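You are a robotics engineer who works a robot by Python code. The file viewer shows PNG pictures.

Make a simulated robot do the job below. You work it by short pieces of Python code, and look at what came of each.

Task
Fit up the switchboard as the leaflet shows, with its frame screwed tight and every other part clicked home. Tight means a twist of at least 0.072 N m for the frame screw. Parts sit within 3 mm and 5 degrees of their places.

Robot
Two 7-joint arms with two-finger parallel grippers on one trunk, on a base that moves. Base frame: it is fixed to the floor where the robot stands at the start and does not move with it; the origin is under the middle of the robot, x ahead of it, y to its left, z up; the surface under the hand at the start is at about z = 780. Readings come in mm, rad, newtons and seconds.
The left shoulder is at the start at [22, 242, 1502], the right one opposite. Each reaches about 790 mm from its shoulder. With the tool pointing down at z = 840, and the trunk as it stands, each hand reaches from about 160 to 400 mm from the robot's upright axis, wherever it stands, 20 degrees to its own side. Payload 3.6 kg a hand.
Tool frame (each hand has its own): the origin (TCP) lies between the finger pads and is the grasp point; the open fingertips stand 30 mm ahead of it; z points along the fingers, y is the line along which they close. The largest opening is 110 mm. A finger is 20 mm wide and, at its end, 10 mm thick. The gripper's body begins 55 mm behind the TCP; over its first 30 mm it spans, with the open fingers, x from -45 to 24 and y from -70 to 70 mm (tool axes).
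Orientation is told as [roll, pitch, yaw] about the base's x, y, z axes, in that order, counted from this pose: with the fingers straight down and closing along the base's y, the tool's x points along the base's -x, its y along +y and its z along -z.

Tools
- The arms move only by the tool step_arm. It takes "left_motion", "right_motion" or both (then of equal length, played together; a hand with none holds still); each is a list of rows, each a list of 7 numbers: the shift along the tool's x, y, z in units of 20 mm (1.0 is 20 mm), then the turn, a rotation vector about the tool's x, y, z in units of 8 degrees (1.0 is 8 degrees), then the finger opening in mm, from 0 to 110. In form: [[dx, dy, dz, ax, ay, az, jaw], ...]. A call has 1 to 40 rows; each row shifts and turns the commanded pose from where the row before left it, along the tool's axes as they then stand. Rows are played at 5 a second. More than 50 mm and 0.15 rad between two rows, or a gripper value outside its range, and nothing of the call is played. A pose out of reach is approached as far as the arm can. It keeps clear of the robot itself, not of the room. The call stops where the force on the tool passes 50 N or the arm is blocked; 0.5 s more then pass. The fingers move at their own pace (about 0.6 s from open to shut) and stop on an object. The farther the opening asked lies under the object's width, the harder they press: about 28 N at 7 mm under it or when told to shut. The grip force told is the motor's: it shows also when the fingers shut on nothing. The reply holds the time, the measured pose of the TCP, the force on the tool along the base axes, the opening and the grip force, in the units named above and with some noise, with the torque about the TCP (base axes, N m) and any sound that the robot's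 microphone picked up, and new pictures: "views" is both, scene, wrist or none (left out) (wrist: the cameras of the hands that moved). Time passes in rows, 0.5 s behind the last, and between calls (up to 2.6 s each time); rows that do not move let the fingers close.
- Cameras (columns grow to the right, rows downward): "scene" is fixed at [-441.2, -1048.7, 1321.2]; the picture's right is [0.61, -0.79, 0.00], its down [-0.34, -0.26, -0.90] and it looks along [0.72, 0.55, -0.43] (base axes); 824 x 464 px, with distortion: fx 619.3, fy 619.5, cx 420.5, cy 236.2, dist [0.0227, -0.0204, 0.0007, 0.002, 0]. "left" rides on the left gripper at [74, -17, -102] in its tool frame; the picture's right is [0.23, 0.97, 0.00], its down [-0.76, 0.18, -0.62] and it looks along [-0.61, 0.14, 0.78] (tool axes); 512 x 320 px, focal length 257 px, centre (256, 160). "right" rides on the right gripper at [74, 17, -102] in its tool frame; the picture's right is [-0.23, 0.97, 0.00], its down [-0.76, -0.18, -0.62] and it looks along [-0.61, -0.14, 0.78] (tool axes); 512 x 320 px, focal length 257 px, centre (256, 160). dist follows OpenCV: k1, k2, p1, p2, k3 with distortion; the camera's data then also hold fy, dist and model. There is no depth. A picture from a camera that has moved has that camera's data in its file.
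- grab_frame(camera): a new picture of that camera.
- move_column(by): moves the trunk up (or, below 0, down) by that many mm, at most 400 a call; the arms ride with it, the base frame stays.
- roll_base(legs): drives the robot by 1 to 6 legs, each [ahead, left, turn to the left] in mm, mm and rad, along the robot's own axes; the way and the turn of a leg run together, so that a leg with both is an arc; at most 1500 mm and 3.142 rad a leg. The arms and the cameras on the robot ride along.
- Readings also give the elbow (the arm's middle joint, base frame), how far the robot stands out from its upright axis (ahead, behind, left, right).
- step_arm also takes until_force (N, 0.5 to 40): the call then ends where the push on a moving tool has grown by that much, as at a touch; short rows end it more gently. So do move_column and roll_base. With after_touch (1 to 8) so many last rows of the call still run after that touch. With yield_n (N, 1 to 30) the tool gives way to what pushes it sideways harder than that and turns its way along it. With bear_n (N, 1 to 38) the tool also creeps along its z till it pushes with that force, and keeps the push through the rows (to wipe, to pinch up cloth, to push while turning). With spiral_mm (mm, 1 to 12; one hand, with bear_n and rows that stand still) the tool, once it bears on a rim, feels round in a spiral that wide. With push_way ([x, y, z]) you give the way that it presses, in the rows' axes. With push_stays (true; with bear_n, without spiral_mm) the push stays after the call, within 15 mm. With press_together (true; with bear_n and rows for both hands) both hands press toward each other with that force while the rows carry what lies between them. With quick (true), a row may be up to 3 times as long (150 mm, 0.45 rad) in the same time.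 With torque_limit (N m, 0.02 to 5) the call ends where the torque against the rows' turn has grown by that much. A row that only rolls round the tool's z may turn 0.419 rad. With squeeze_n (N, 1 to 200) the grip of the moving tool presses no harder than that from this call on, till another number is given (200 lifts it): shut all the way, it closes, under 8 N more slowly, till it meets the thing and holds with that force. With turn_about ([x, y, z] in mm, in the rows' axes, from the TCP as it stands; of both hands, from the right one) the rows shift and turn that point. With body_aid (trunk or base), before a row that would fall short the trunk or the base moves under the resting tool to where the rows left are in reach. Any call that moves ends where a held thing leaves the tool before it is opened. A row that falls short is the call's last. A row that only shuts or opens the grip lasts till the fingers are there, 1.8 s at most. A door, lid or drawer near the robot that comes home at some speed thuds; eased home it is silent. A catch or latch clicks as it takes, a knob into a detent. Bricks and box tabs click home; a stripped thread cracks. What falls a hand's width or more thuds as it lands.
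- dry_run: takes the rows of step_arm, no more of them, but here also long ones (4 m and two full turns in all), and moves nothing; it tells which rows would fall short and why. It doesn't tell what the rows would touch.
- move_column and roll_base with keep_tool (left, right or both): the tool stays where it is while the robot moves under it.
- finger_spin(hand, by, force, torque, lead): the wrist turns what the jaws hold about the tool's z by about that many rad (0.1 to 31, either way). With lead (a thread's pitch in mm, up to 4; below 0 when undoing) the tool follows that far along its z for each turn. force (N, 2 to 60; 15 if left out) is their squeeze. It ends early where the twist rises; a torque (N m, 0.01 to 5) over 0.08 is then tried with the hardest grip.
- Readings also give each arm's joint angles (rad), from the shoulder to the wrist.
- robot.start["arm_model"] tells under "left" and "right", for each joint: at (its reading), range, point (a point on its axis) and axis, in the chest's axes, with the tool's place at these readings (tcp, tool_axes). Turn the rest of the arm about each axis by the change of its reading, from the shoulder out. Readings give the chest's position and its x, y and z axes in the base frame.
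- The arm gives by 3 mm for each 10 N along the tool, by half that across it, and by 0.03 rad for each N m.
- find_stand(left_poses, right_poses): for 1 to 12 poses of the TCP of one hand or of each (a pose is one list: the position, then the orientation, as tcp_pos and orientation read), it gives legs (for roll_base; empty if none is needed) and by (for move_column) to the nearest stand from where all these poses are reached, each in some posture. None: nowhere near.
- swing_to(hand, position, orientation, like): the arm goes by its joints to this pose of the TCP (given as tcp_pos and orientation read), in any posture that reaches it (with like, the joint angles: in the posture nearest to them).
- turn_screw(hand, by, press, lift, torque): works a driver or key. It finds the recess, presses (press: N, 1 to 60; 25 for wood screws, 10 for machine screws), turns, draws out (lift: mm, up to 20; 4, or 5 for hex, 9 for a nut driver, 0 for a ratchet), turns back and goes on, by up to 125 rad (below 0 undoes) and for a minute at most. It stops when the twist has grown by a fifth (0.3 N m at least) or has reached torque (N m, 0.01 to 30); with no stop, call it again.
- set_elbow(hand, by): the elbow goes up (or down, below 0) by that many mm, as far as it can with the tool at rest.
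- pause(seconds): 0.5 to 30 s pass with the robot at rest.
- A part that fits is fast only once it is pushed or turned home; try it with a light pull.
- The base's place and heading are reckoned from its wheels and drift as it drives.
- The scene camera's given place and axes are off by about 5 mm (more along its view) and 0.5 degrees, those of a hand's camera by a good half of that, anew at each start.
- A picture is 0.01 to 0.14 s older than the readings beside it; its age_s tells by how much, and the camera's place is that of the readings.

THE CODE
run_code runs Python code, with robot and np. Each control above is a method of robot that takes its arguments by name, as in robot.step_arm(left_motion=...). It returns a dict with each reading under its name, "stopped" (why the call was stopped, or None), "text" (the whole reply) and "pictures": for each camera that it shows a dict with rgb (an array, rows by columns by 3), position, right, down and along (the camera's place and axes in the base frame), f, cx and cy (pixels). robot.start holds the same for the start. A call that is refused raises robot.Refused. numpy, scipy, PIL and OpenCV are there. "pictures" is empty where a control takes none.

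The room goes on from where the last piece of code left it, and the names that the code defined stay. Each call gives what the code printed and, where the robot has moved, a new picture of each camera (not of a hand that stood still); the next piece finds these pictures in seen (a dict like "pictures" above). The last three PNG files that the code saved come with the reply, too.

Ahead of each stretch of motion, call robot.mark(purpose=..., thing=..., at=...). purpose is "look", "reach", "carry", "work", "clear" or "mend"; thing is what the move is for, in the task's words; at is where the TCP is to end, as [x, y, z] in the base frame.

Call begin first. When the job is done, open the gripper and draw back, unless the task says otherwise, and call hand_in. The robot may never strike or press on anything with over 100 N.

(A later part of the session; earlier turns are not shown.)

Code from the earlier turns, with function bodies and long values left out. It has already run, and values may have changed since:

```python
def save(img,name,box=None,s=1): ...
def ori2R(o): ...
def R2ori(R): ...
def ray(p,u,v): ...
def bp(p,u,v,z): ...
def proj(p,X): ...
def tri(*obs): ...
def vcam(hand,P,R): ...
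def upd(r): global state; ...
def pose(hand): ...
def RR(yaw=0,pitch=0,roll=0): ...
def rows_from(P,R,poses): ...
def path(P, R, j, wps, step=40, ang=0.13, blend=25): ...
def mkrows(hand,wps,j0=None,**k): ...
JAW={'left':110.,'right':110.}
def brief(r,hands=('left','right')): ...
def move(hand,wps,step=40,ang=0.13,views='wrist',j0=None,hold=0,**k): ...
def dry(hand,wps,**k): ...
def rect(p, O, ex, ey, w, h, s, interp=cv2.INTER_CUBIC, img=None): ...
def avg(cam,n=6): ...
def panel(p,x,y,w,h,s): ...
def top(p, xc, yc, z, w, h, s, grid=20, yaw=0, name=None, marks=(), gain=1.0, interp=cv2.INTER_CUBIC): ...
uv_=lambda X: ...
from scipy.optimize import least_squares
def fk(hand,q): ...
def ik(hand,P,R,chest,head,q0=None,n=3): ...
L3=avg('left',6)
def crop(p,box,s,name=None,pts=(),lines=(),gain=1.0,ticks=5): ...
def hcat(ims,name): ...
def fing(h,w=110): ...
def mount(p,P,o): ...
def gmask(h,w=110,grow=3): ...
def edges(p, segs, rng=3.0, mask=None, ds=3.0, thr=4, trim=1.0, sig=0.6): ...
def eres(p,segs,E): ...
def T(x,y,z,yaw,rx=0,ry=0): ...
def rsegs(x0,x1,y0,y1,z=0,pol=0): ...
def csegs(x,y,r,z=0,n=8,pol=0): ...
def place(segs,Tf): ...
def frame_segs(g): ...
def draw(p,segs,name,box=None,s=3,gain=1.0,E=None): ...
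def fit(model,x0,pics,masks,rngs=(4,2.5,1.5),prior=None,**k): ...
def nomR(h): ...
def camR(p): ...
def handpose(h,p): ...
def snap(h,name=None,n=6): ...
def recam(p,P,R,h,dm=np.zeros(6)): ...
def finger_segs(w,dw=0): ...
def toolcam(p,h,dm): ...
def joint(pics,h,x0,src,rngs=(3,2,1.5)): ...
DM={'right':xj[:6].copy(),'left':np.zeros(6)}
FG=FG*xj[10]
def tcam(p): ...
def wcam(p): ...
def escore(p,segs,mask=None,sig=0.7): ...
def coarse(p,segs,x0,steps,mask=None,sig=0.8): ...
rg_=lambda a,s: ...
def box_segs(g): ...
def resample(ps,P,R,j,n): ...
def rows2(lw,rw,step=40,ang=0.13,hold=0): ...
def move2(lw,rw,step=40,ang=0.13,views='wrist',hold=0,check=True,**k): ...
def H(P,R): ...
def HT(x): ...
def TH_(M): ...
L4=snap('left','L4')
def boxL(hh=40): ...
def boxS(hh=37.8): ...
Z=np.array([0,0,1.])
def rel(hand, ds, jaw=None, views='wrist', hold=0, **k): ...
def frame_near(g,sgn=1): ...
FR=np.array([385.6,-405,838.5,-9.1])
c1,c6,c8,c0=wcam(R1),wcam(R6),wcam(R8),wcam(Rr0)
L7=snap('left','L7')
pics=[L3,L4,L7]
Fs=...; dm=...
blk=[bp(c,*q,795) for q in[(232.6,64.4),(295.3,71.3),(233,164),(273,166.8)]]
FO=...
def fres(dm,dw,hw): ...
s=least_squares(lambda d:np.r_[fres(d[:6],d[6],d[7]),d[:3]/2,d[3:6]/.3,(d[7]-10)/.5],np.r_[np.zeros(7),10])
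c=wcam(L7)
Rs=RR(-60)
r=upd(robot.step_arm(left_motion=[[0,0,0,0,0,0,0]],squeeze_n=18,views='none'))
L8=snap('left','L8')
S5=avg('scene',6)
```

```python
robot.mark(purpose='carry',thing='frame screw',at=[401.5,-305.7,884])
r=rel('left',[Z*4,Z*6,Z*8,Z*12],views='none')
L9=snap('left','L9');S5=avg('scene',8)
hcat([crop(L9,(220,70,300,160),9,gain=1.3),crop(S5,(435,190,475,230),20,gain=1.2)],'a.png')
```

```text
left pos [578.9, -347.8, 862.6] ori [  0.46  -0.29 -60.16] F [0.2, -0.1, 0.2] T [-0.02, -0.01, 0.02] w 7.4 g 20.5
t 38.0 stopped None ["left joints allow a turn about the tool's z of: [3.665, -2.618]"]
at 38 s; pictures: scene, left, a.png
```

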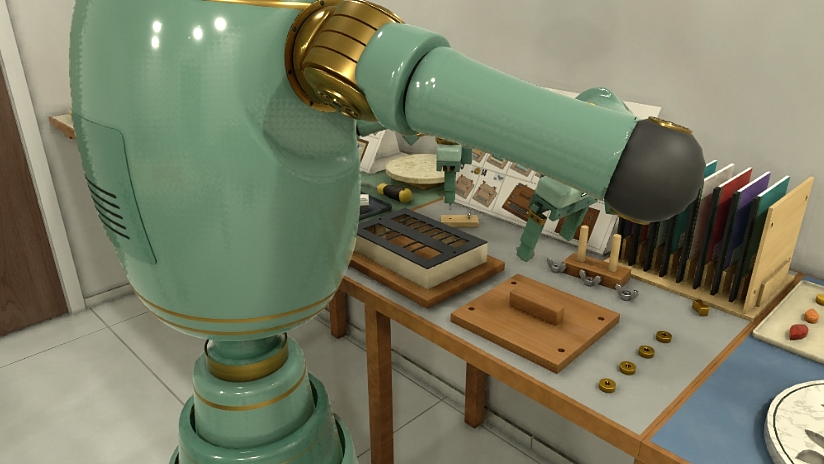

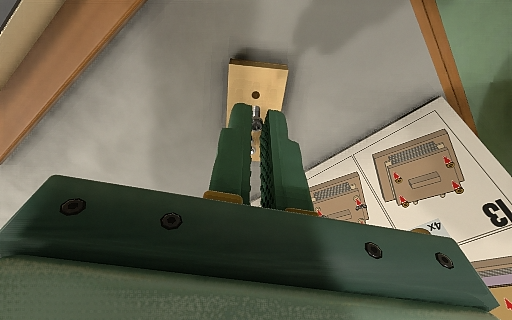

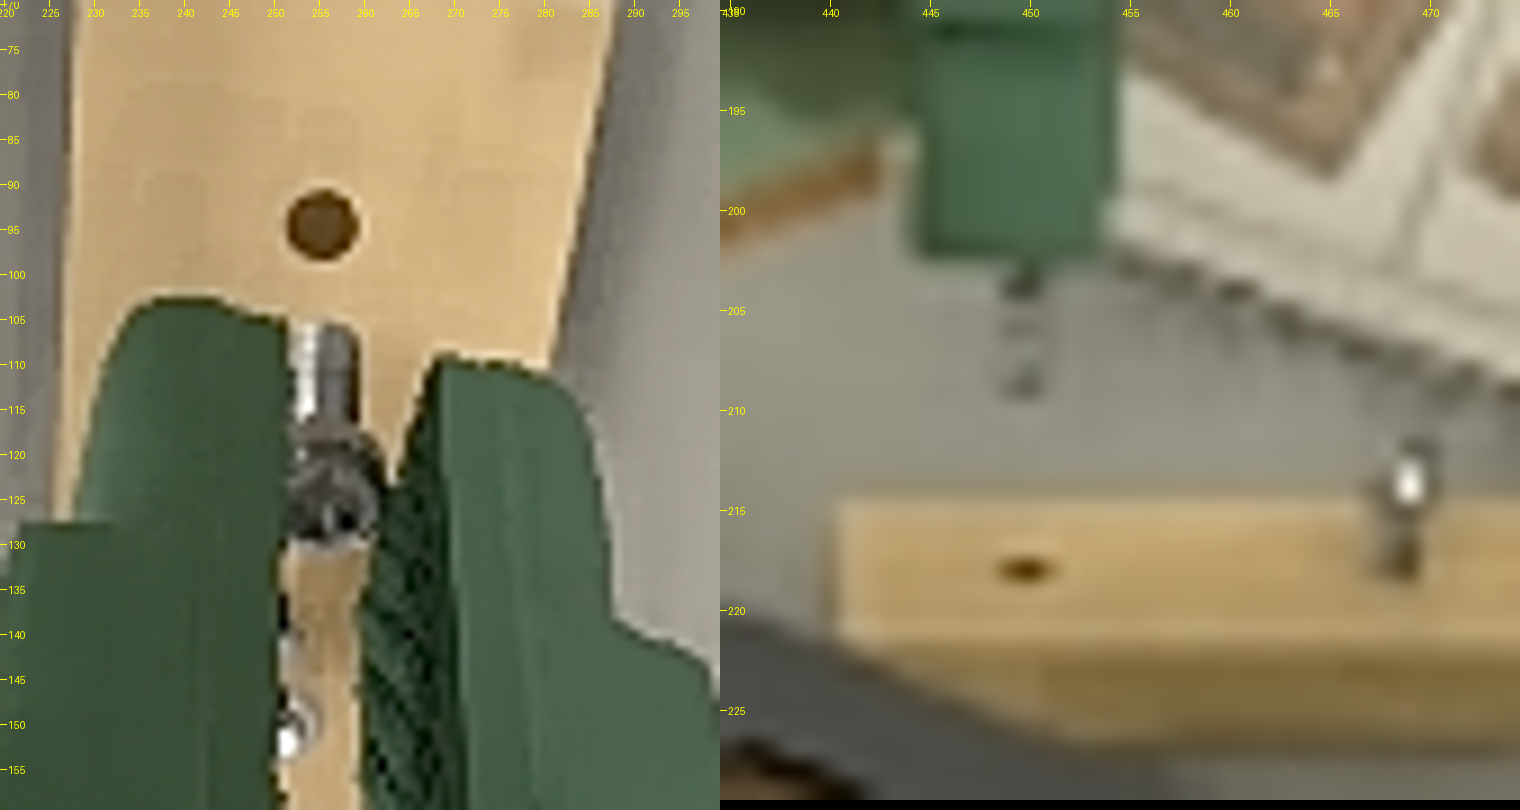

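```python
tc=tcam(L9)
for z in(47,49,51): print(bp(tc,255.6,108.2,z))
print('head',bp(tc,255.5,124.3,26.5))
TIP=bp(tc,255.6,108.2,49)
HL=T(*FR)([0,100.53,0]);HR=T(*FR)([0,-100.53,0]);print(HL,HR)
P,R=pose('left');G=HL+Z*7-Rs@TIP
r=move('left',[(P+[-25,5,40],Rs,None),((440,-315,908),Rs,None),(G,Rs,None,20)],hold=1,views='none')
def see_frame(p,x0=None,rng=4,tilt=True,extra=None,segs=None):
    c=wcam(p);m=gmask(p['hand'],max(p['w'],0)+1)
    if extra is not None: m=m|extra
    segs=frame_segs(FG) if segs is None else segs
    x=coarse(c,segs,FR if x0 is None else x0,[rg_(rng,1),rg_(rng,1),rg_(3,1.5),[0]],m)
    x=fit(lambda x,i:place(segs,T(*x)),[*x,0,0] if tilt else x,[c],[m],rngs=(2,1.5,1.2),ds=2);return x,c
L10=snap('left','L10');x,c=see_frame(L10);print(x)
draw(c,place(frame_segs(FG),T(*x)),'a.png',(100,20,400,220),5,gain=1.3)
S5=avg('scene',8);hcat([crop(L10,(220,70,300,160),9,gain=1.5),crop(S5,(362,195,402,230),20,gain=1.4)],'b.png')
```

```text
[ 0.07 -0.09 47.  ]
[-0.92  0.13 49.  ]
[-1.91  0.35 51.  ]
head [ 0.37 -0.1  26.5 ]
[ 401.5  -305.74  838.5 ] [ 369.7  -504.26  838.5 ]
left pos [400.9, -305.5, 894.7] ori [ -0.17   0.23 -60.1 ] F [0.2, 0.0, -0.3] T [-0.01, 0.01, 0.01] w 7.4 g 20.8
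t 40.4 stopped None ["left joints allow a turn about the tool's z of: [4.538, -1.571]"]
n [418] median res 0.28
[ 384.43 -404.61  841.06   -9.29   -0.71    0.01]
at 40 s; pictures: scene, left, a.png, b.png
```

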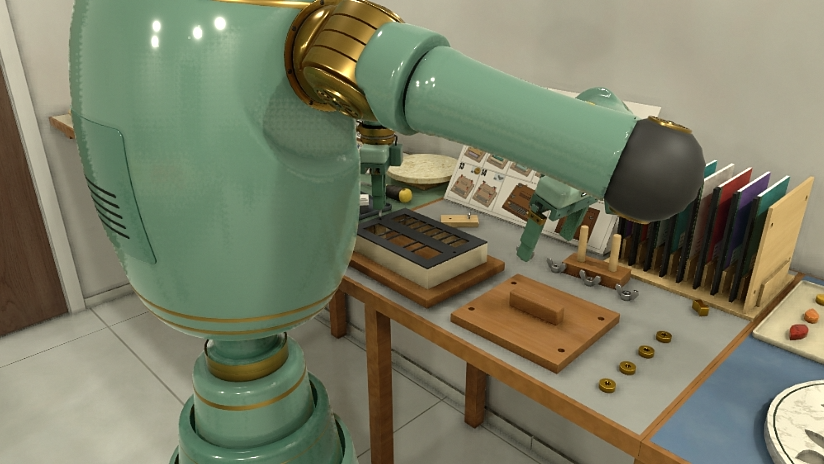

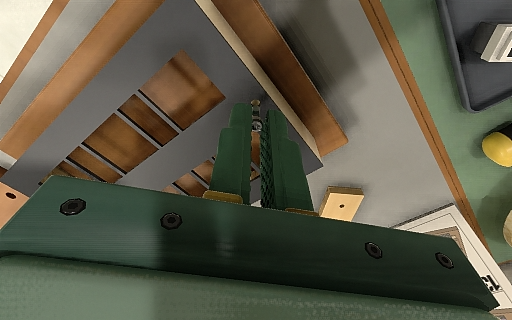

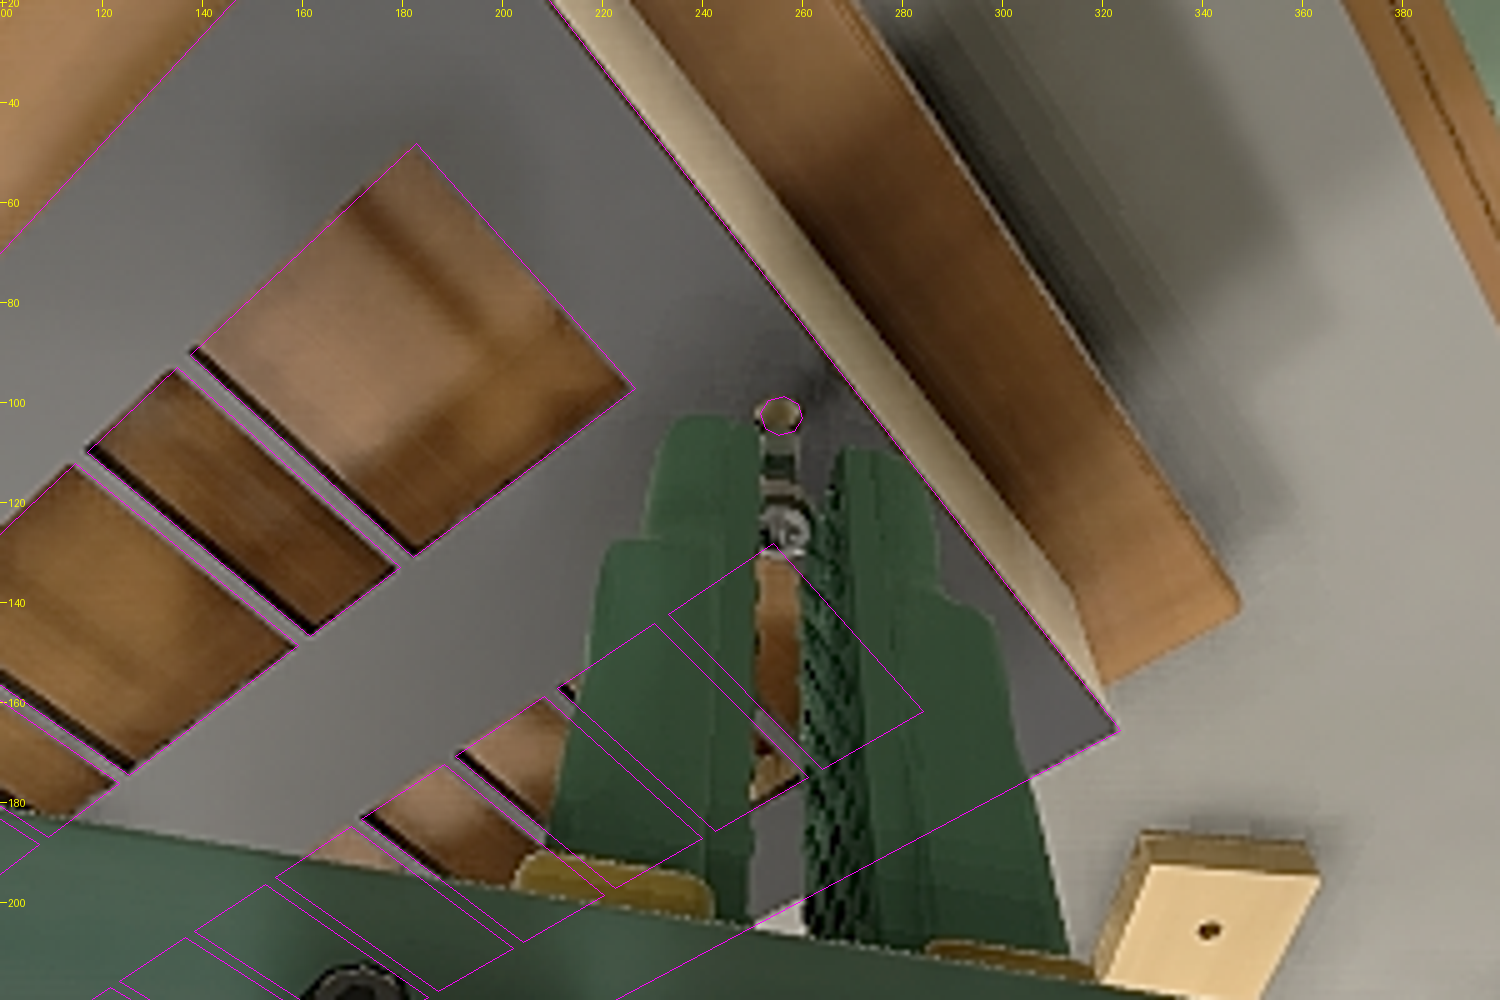

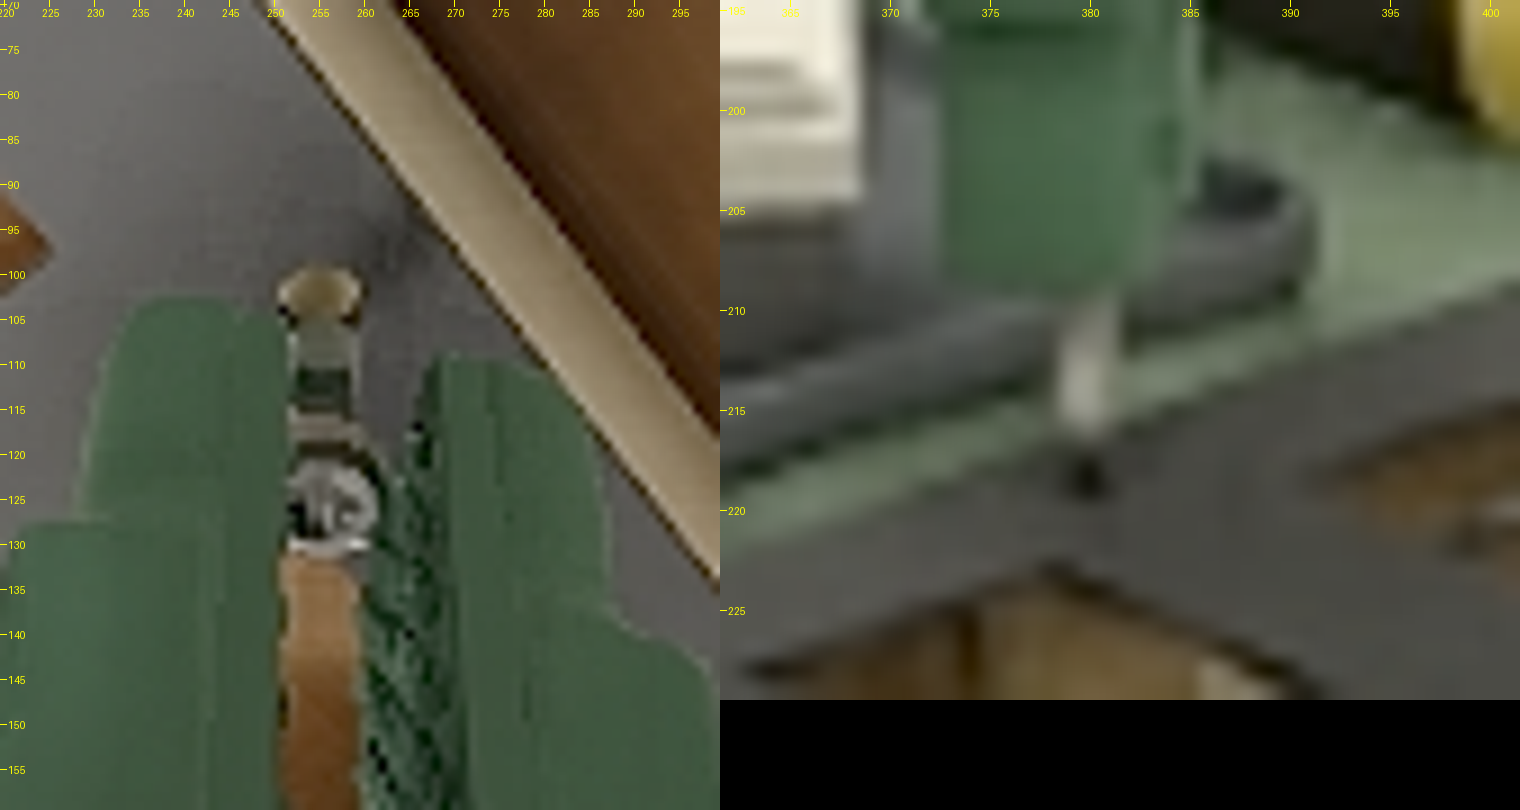

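```python
P,R=L10['tcp'][0],handpose('left',L10)[1]
hole=bp(c,254.9,102.6,T(*x)([0,100.53,0])[2]);tip=P+R@TIP;print(hole,tip)
d=hole-tip;d[2]=0
robot.mark(purpose='work',thing='frame screw',at=[401,-305.5,884])
r=rel('left',[d-Z*2.5]+[-Z*1.5]*9,until_force=3,views='none')
L11=snap('left','L11');S5=avg('scene',8);hcat([crop(L11,(220,70,300,160),9,gain=1.5),crop(S5,(362,195,402,230),20,gain=1.4)],'b.png')
```

```text
[ 400.15 -305.74  839.81] [ 401.26 -306.19  845.7 ]
left pos [400.9, -306.3, 879.5] ori [ -0.06   0.23 -60.1 ] F [-0.4, -0.4, 0.1] T [-0.01, 0.01, 0.02] w 7.4 g 20.5
t 42.8 stopped None ["left joints allow a turn about the tool's z of: [4.538, -1.571]"]
at 43 s; pictures: scene, left, b.png
```

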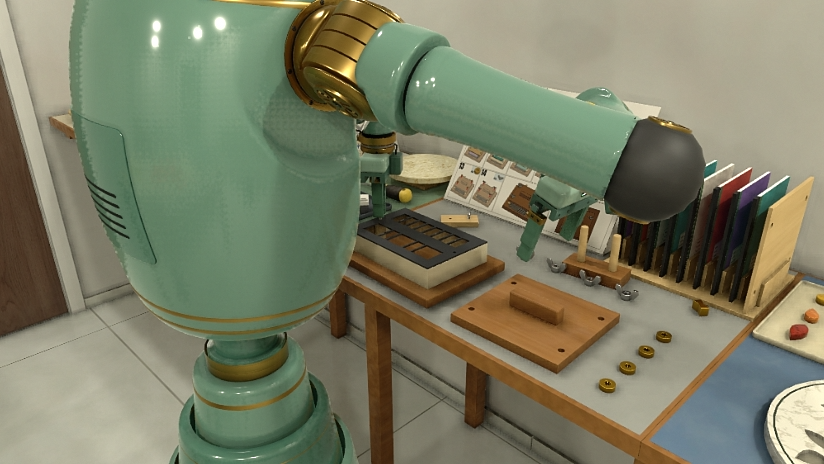

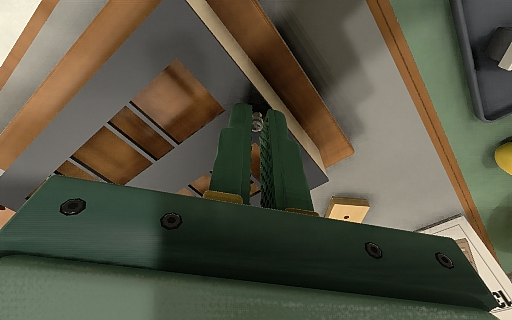

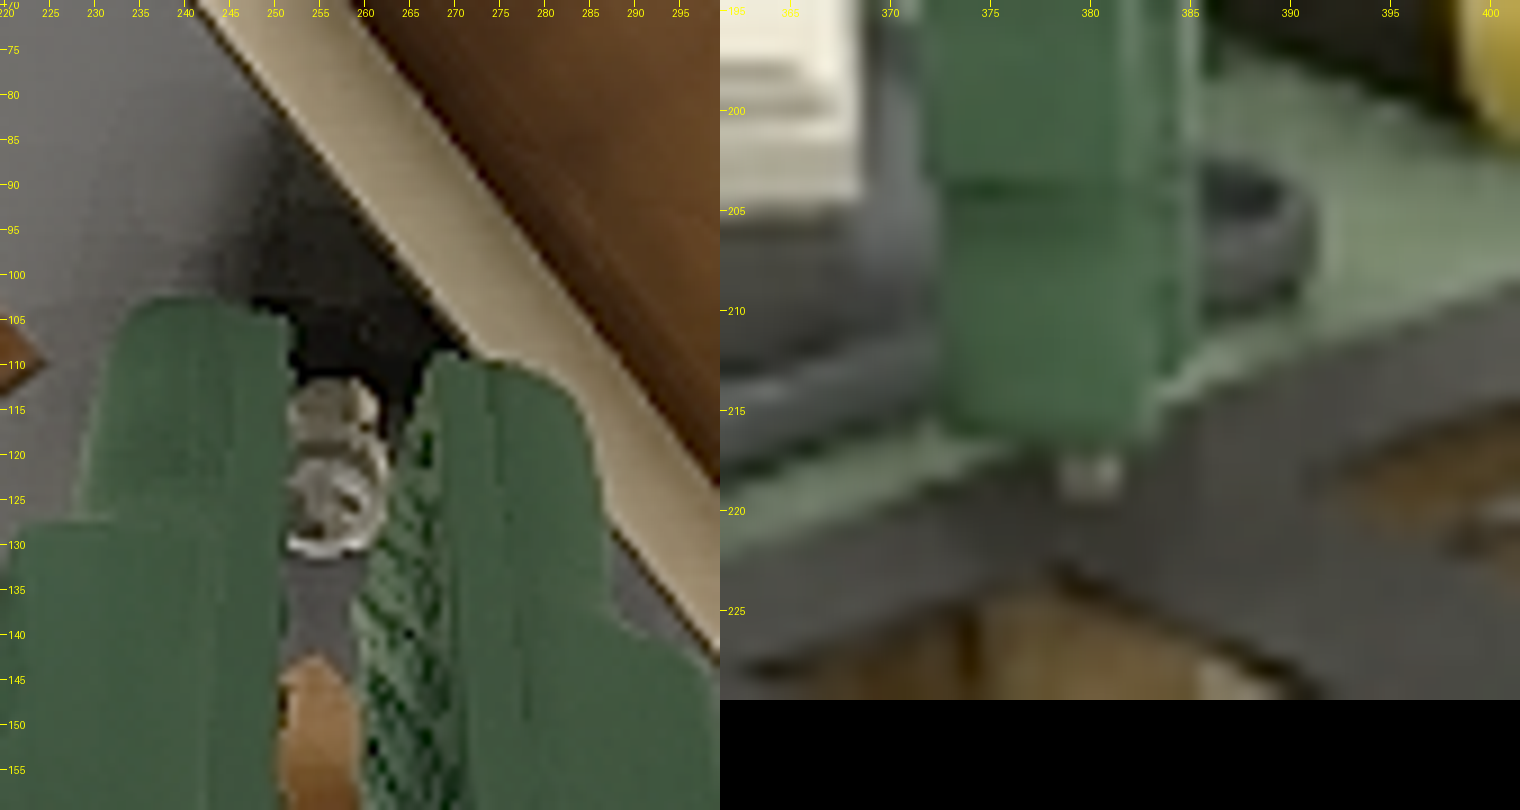

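```python
r=rel('left',[-Z*1.4]*6,until_force=3,views='none')
L11=snap('left','L11');S5=avg('scene',8);hcat([crop(L11,(220,70,300,160),9,gain=1.5),crop(S5,(362,195,402,230),20,gain=1.4)],'b.png')
```

```text
left pos [401.1, -306.9, 874.8] ori [ -0.17   0.34 -60.1 ] F [-0.6, 0.9, -1.8] T [0.01, 0.01, -0.01] w 7.4 g 20.7
t 44.3 stopped stopped in row 5 (left hand): the force on the tool changed by as much as was asked; the commanded pose now lies on the row's line, as far along as the tool got ["left joints allow a turn about the tool's z of: [4.538, -1.571]", "stopped in row 5 (left hand): the force on the tool changed by as much as was asked; the commanded pose now lies on the row's line, as far along as the tool got"]
at 44 s; pictures: scene, left, b.png
```

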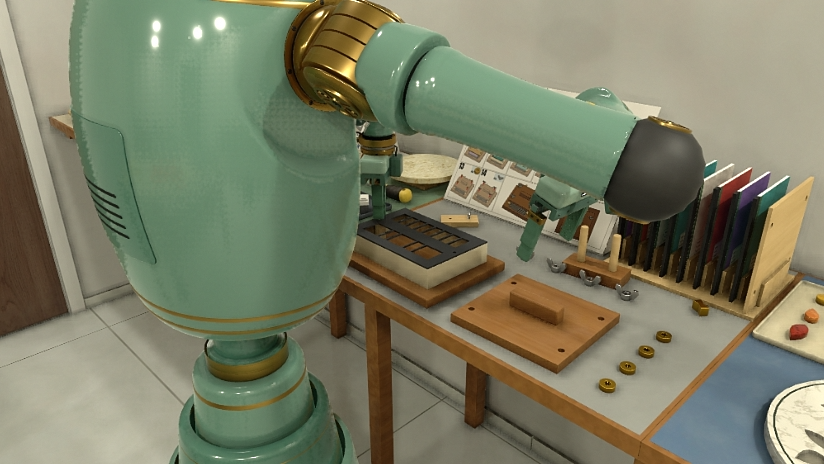

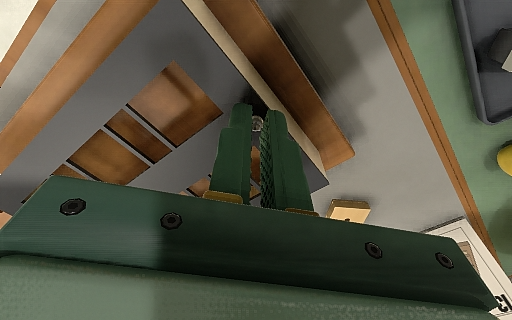

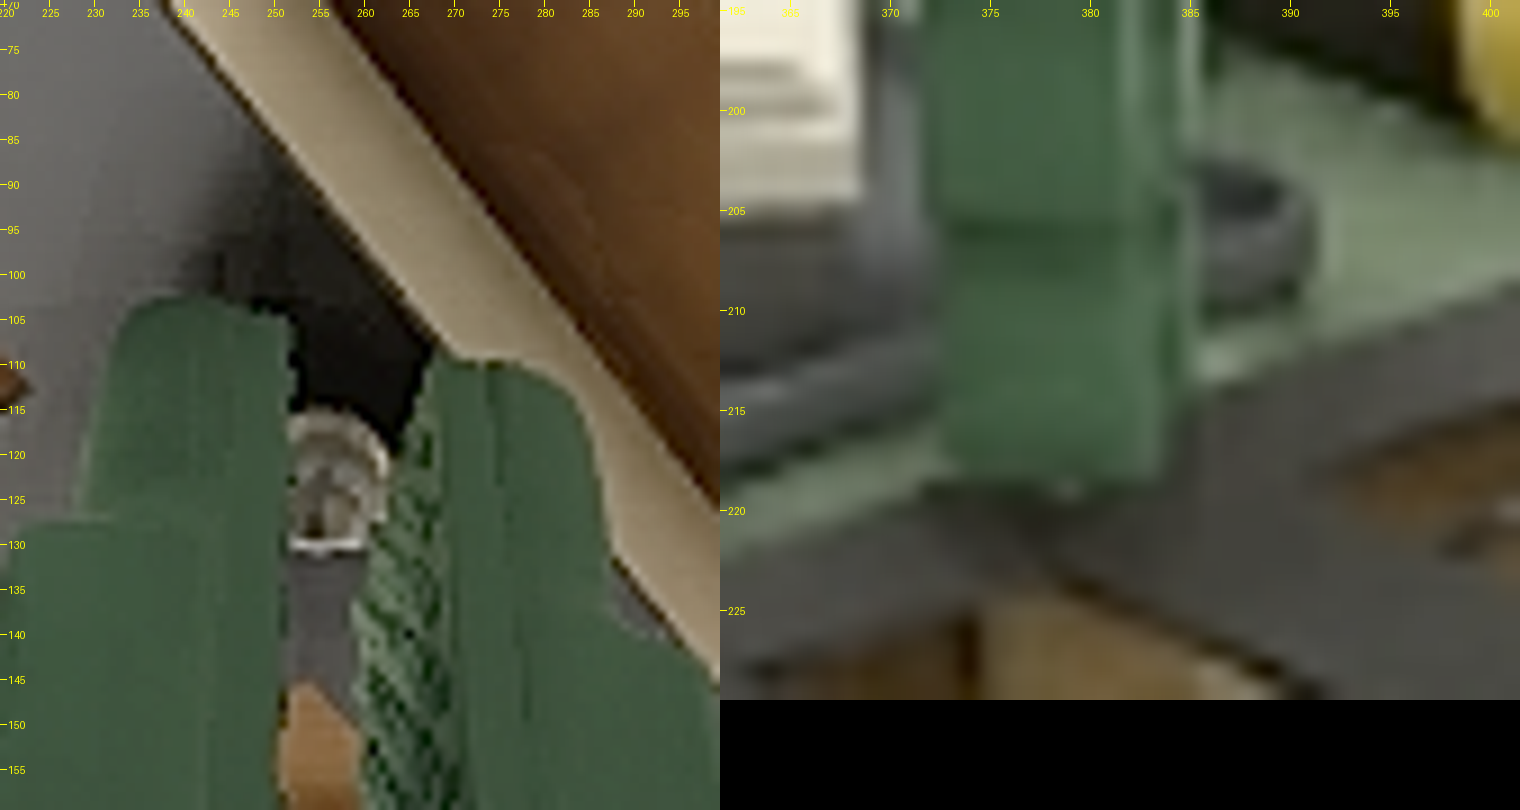

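```python
robot.mark(purpose='clear',thing='frame screw',at=[401,-307,900])
r=rel('left',[Z*0],jaw=20,views='none')
robot.mark(purpose='reach',thing='frame screw',at=[604.5,-380,832])
P,R=pose('left')
r=move('left',[(P+[0,0,14],Rs,20,14),((440,-320,902),Rs,20),((560,-365,890),Rs,20),((604.5,-380,845),Rs,20,25)],hold=1,views='none')
L12=snap('left','L12');S5=avg('scene',8);hcat([crop(L12,(220,70,300,160),9,gain=1.3),crop(S5,(448,195,488,230),20,gain=1.2)],'b.png')
```

```text
left pos [401.0, -306.3, 875.3] ori [ -0.17   0.34 -60.1 ] F [0.1, -0.4, -0.3] T [0.01, 0.01, -0.01] w 19.5 g 0.0
t 44.9 stopped None ["left joints allow a turn about the tool's z of: [4.538, -1.571]"]
left pos [604.6, -377.3, 845.8] ori [ -0.23  -0.17 -59.59] F [-0.4, 0.0, 0.0] T [0.03, -0.02, 0.03] w 19.5 g 0.1
t 47.4 stopped None ["left joints allow a turn about the tool's z of: [3.491, -2.793]"]
at 47 s; pictures: scene, left, b.png
```

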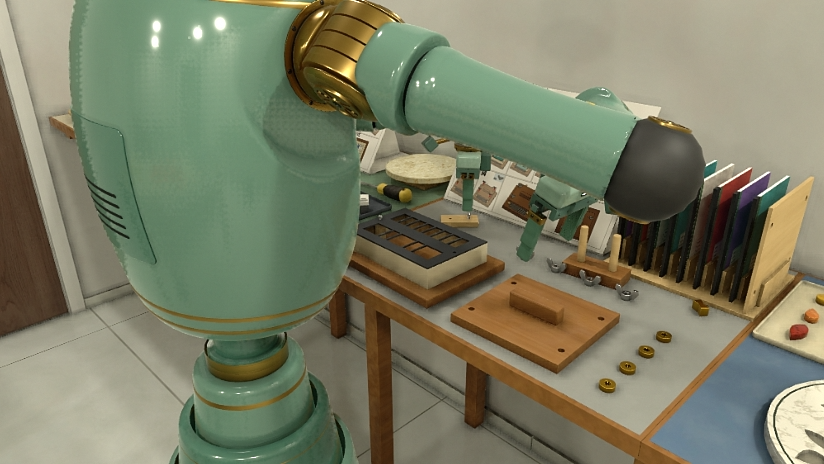

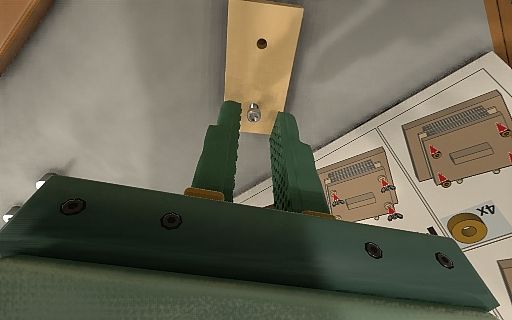

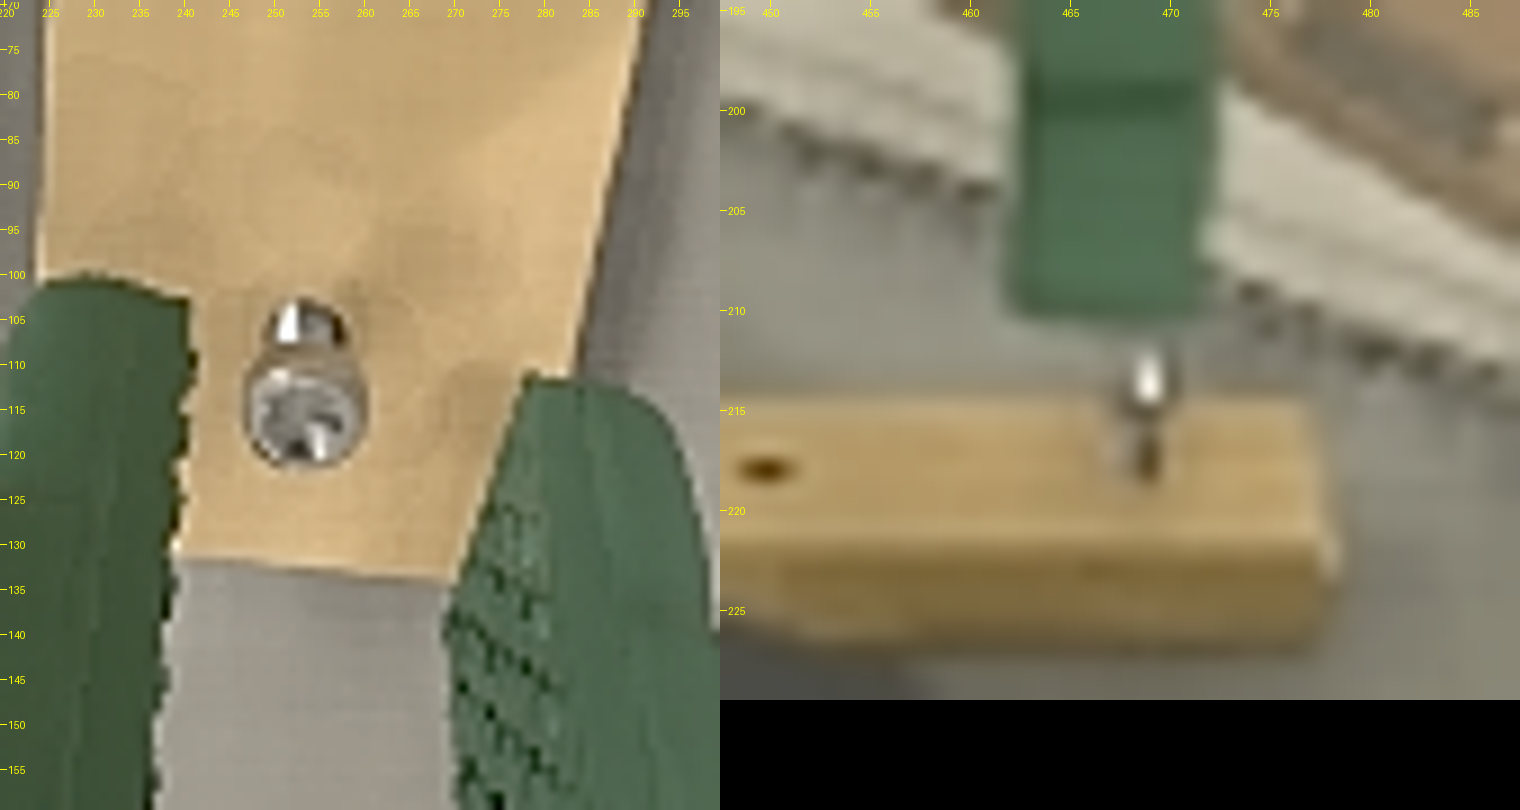

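```python
q=bp(tcam(L12),253.3,115.8,39.7);print(q)
P,R=pose('left');d=R@np.array([q[0],q[1],0]);d[2]=0
r=rel('left',[d-Z*4,-Z*5,-Z*4.4],jaw=18,until_force=4,views='none');assert not r['stopped']
r=rel('left',[Z*0],jaw=0,squeeze_n=18,views='none');assert 6.5<r['left_grip_width']<8.5
robot.mark(purpose='carry',thing='frame screw',at=[369,-504,875])
r=rel('left',[Z*4,Z*6,Z*8,Z*12],views='none')
L13=snap('left','L13');S5=avg('scene',8);hcat([crop(L13,(220,70,300,160),9,gain=1.3),crop(S5,(448,190,488,230),20,gain=1.2)],'b.png')
```

```text
[-1.65 -1.1  39.7 ]
left pos [604.3, -380.6, 832.5] ori [ -0.23  -0.17 -59.59] F [0.0, -0.3, 0.7] T [-0.02, 0.01, 0.03] w 17.7 g 0.0
t 48.5 stopped None ["left joints allow a turn about the tool's z of: [3.491, -2.618]"]
left pos [604.0, -379.5, 832.8] ori [ -0.23  -0.06 -59.59] F [-0.2, -0.8, 0.4] T [-0.03, -0.01, 0.01] w 7.6 g 20.8
t 49.6 stopped None ["left joints allow a turn about the tool's z of: [3.491, -2.618]"]
left pos [603.2, -380.9, 861.0] ori [ -0.23  -0.17 -59.59] F [0.8, 0.2, 0.3] T [0.02, 0.01, 0.01] w 7.6 g 21.2
t 50.8 stopped None ["left joints allow a turn about the tool's z of: [3.491, -2.443]"]
at 51 s; pictures: scene, left, b.png
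```

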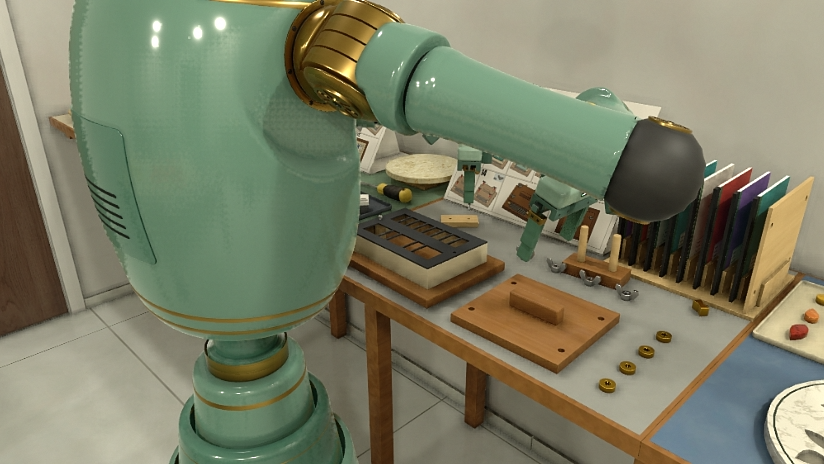

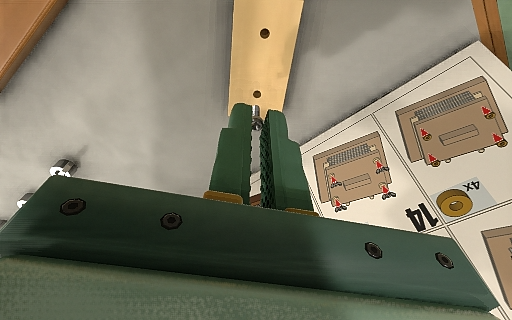

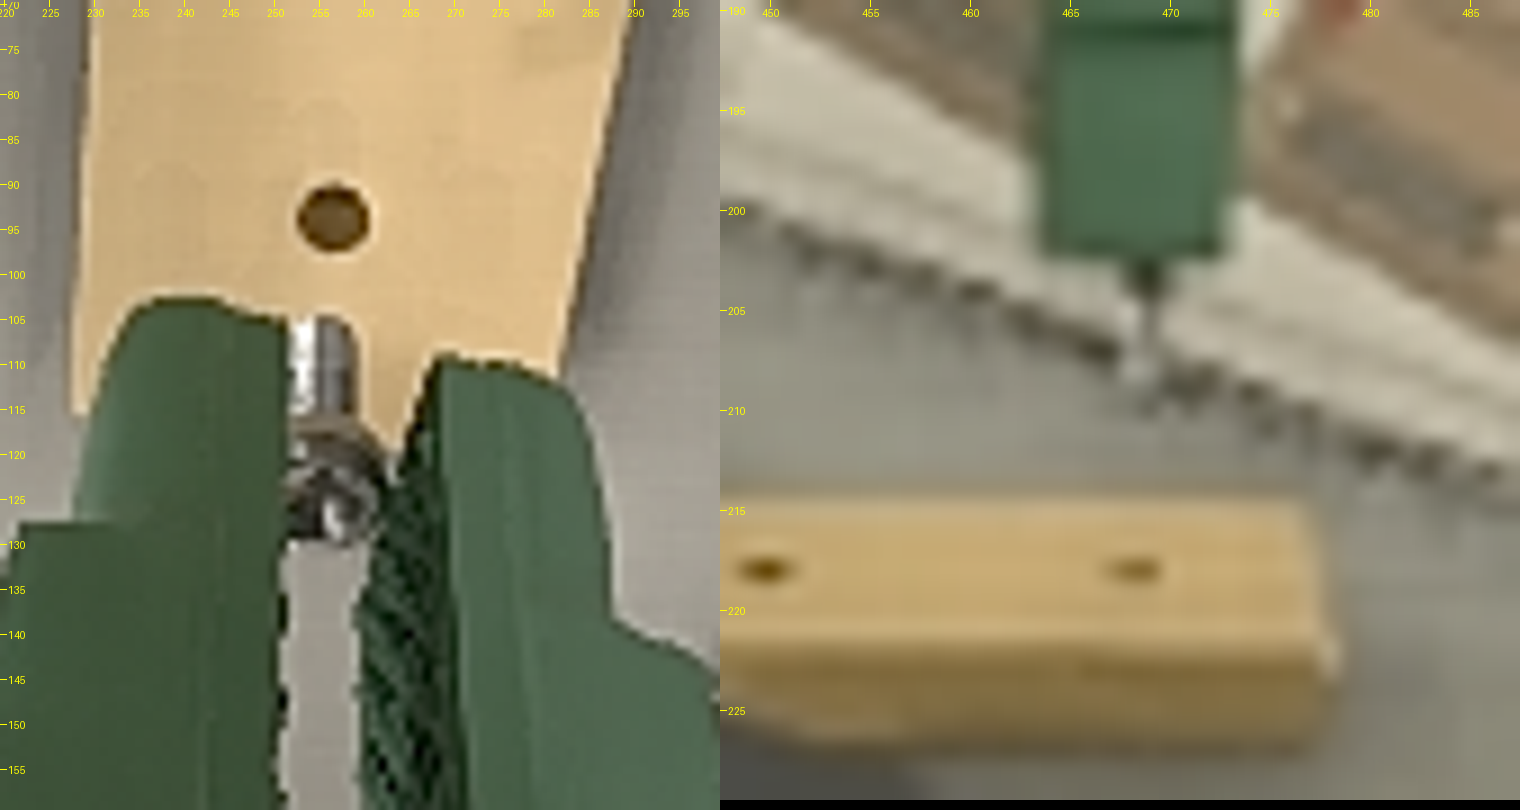

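```python
TIP=bp(tcam(L13),255.4,107.5,49);print(TIP)
FL=np.array([384.43,-404.61,840,-9.25])
G=T(*FL)([0,-100.53,7])-Rs@TIP;P,R=pose('left')
wp=[(P+[-25,-10,42],Rs,None),((410,-485,908),Rs,None),(G,Rs,None,20)];dry('left',wp)
r=move('left',wp,hold=1,views='none')
L14=snap('left','L14');x,c=see_frame(L14,FL);print(x)
draw(c,place(frame_segs(FG),T(*x)),'a.png',(100,0,450,200),4,gain=1.3)
S5=avg('scene',8);R9=snap('right');hcat([crop(L14,(220,70,300,160),8,gain=1.5),crop(S5,(440,225,470,262),15,gain=1.4),crop(R9,(290,150,325,200),12,gain=1.3)],'b.png')
```

```text
[-0.47 -0.11 49.  ]
every row is in reach
left pos [370.0, -502.7, 897.6] ori [  0.29   0.11 -60.05] F [-0.1, -0.1, -0.2] T [0.02, 0.0, 0.0] w 7.6 g 20.6
t 53.1 stopped None ["left joints allow a turn about the tool's z of: [4.538, -1.571]"]
n [400] median res 0.25
[ 385.45 -406.19  842.44   -9.17    0.08    0.38]
at 53 s; pictures: scene, left, a.png, b.png
```

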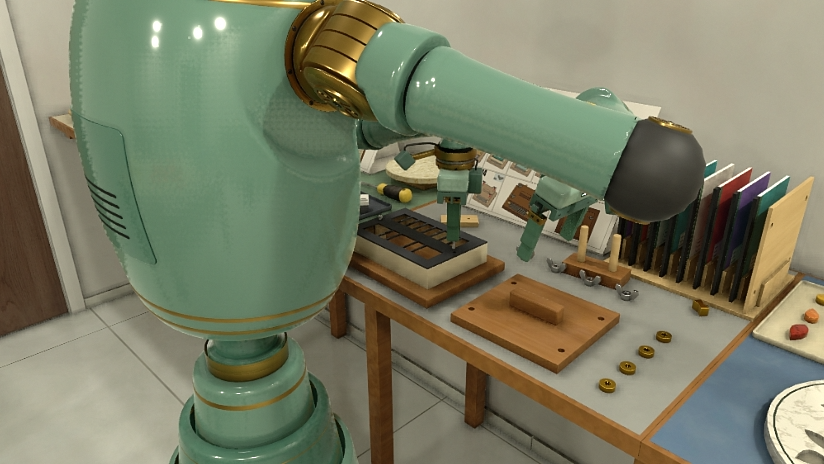

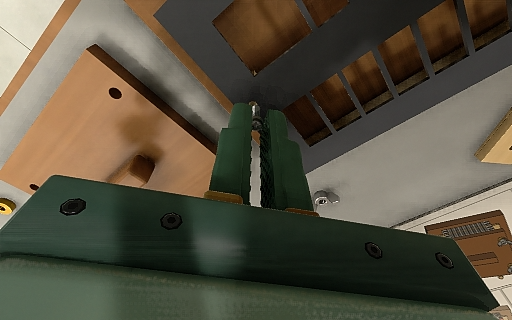

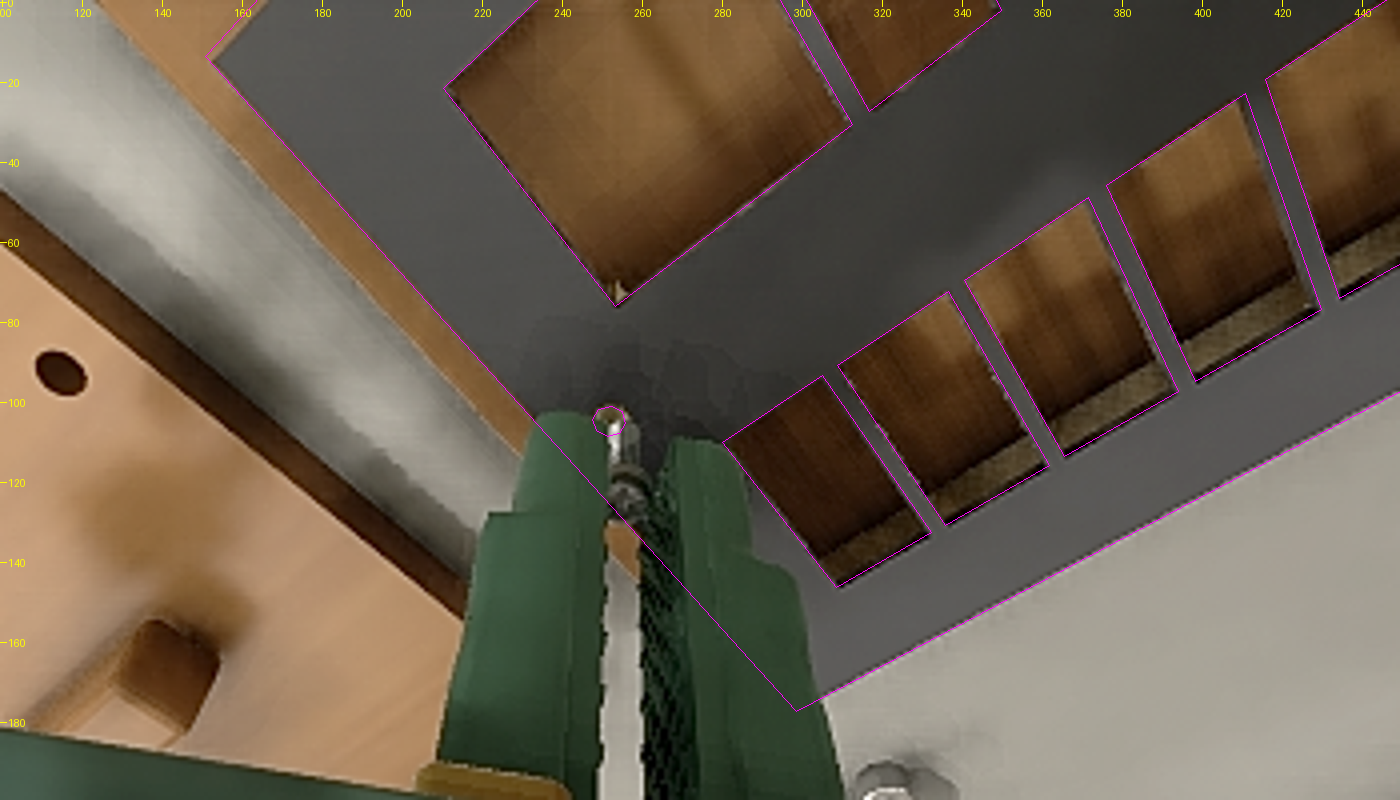

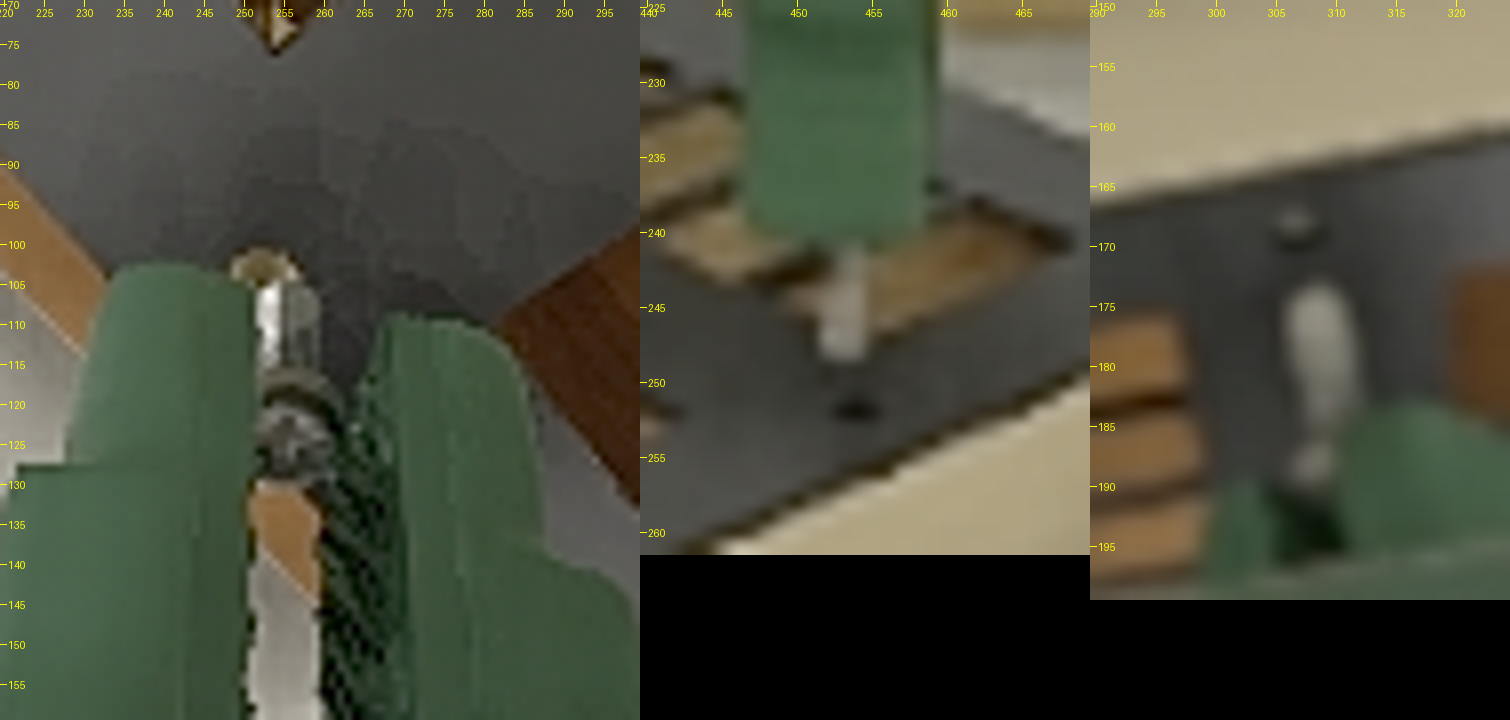

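```python
P,R=L14['tcp'][0],handpose('left',L14)[1]
hole=bp(c,252.2,104.3,T(*x)([0,-100.53,0])[2]);tip=P+R@TIP;print(hole,tip,T(*x)([0,-100.53,0]))
d=hole-tip;d[2]=0;print(d)
robot.mark(purpose='work',thing='frame screw',at=[369.5,-505,876])
r=rel('left',[d-Z*2,-Z*2],views='none',hold=1)
L15=snap('left');S5=avg('scene',8);R9=snap('right');hcat([crop(L15,(220,70,300,160),8,gain=1.5),crop(S5,(440,225,470,262),15,gain=1.4),crop(R9,(290,150,325,200),12,gain=1.3)],'b.png')
```

```text
[ 369.35 -504.98  842.3 ] [ 370.32 -502.91  848.6 ] [ 369.43 -505.44  842.3 ]
[-0.97 -2.07  0.  ]
left pos [368.6, -503.1, 894.2] ori [  0.17   0.11 -60.05] F [0.2, -0.2, -1.1] T [-0.01, 0.01, 0.0] w 7.6 g 21.5
t 53.8 stopped None ["left joints allow a turn about the tool's z of: [3.84, -1.571]"]
at 54 s; pictures: scene, left, b.png
```

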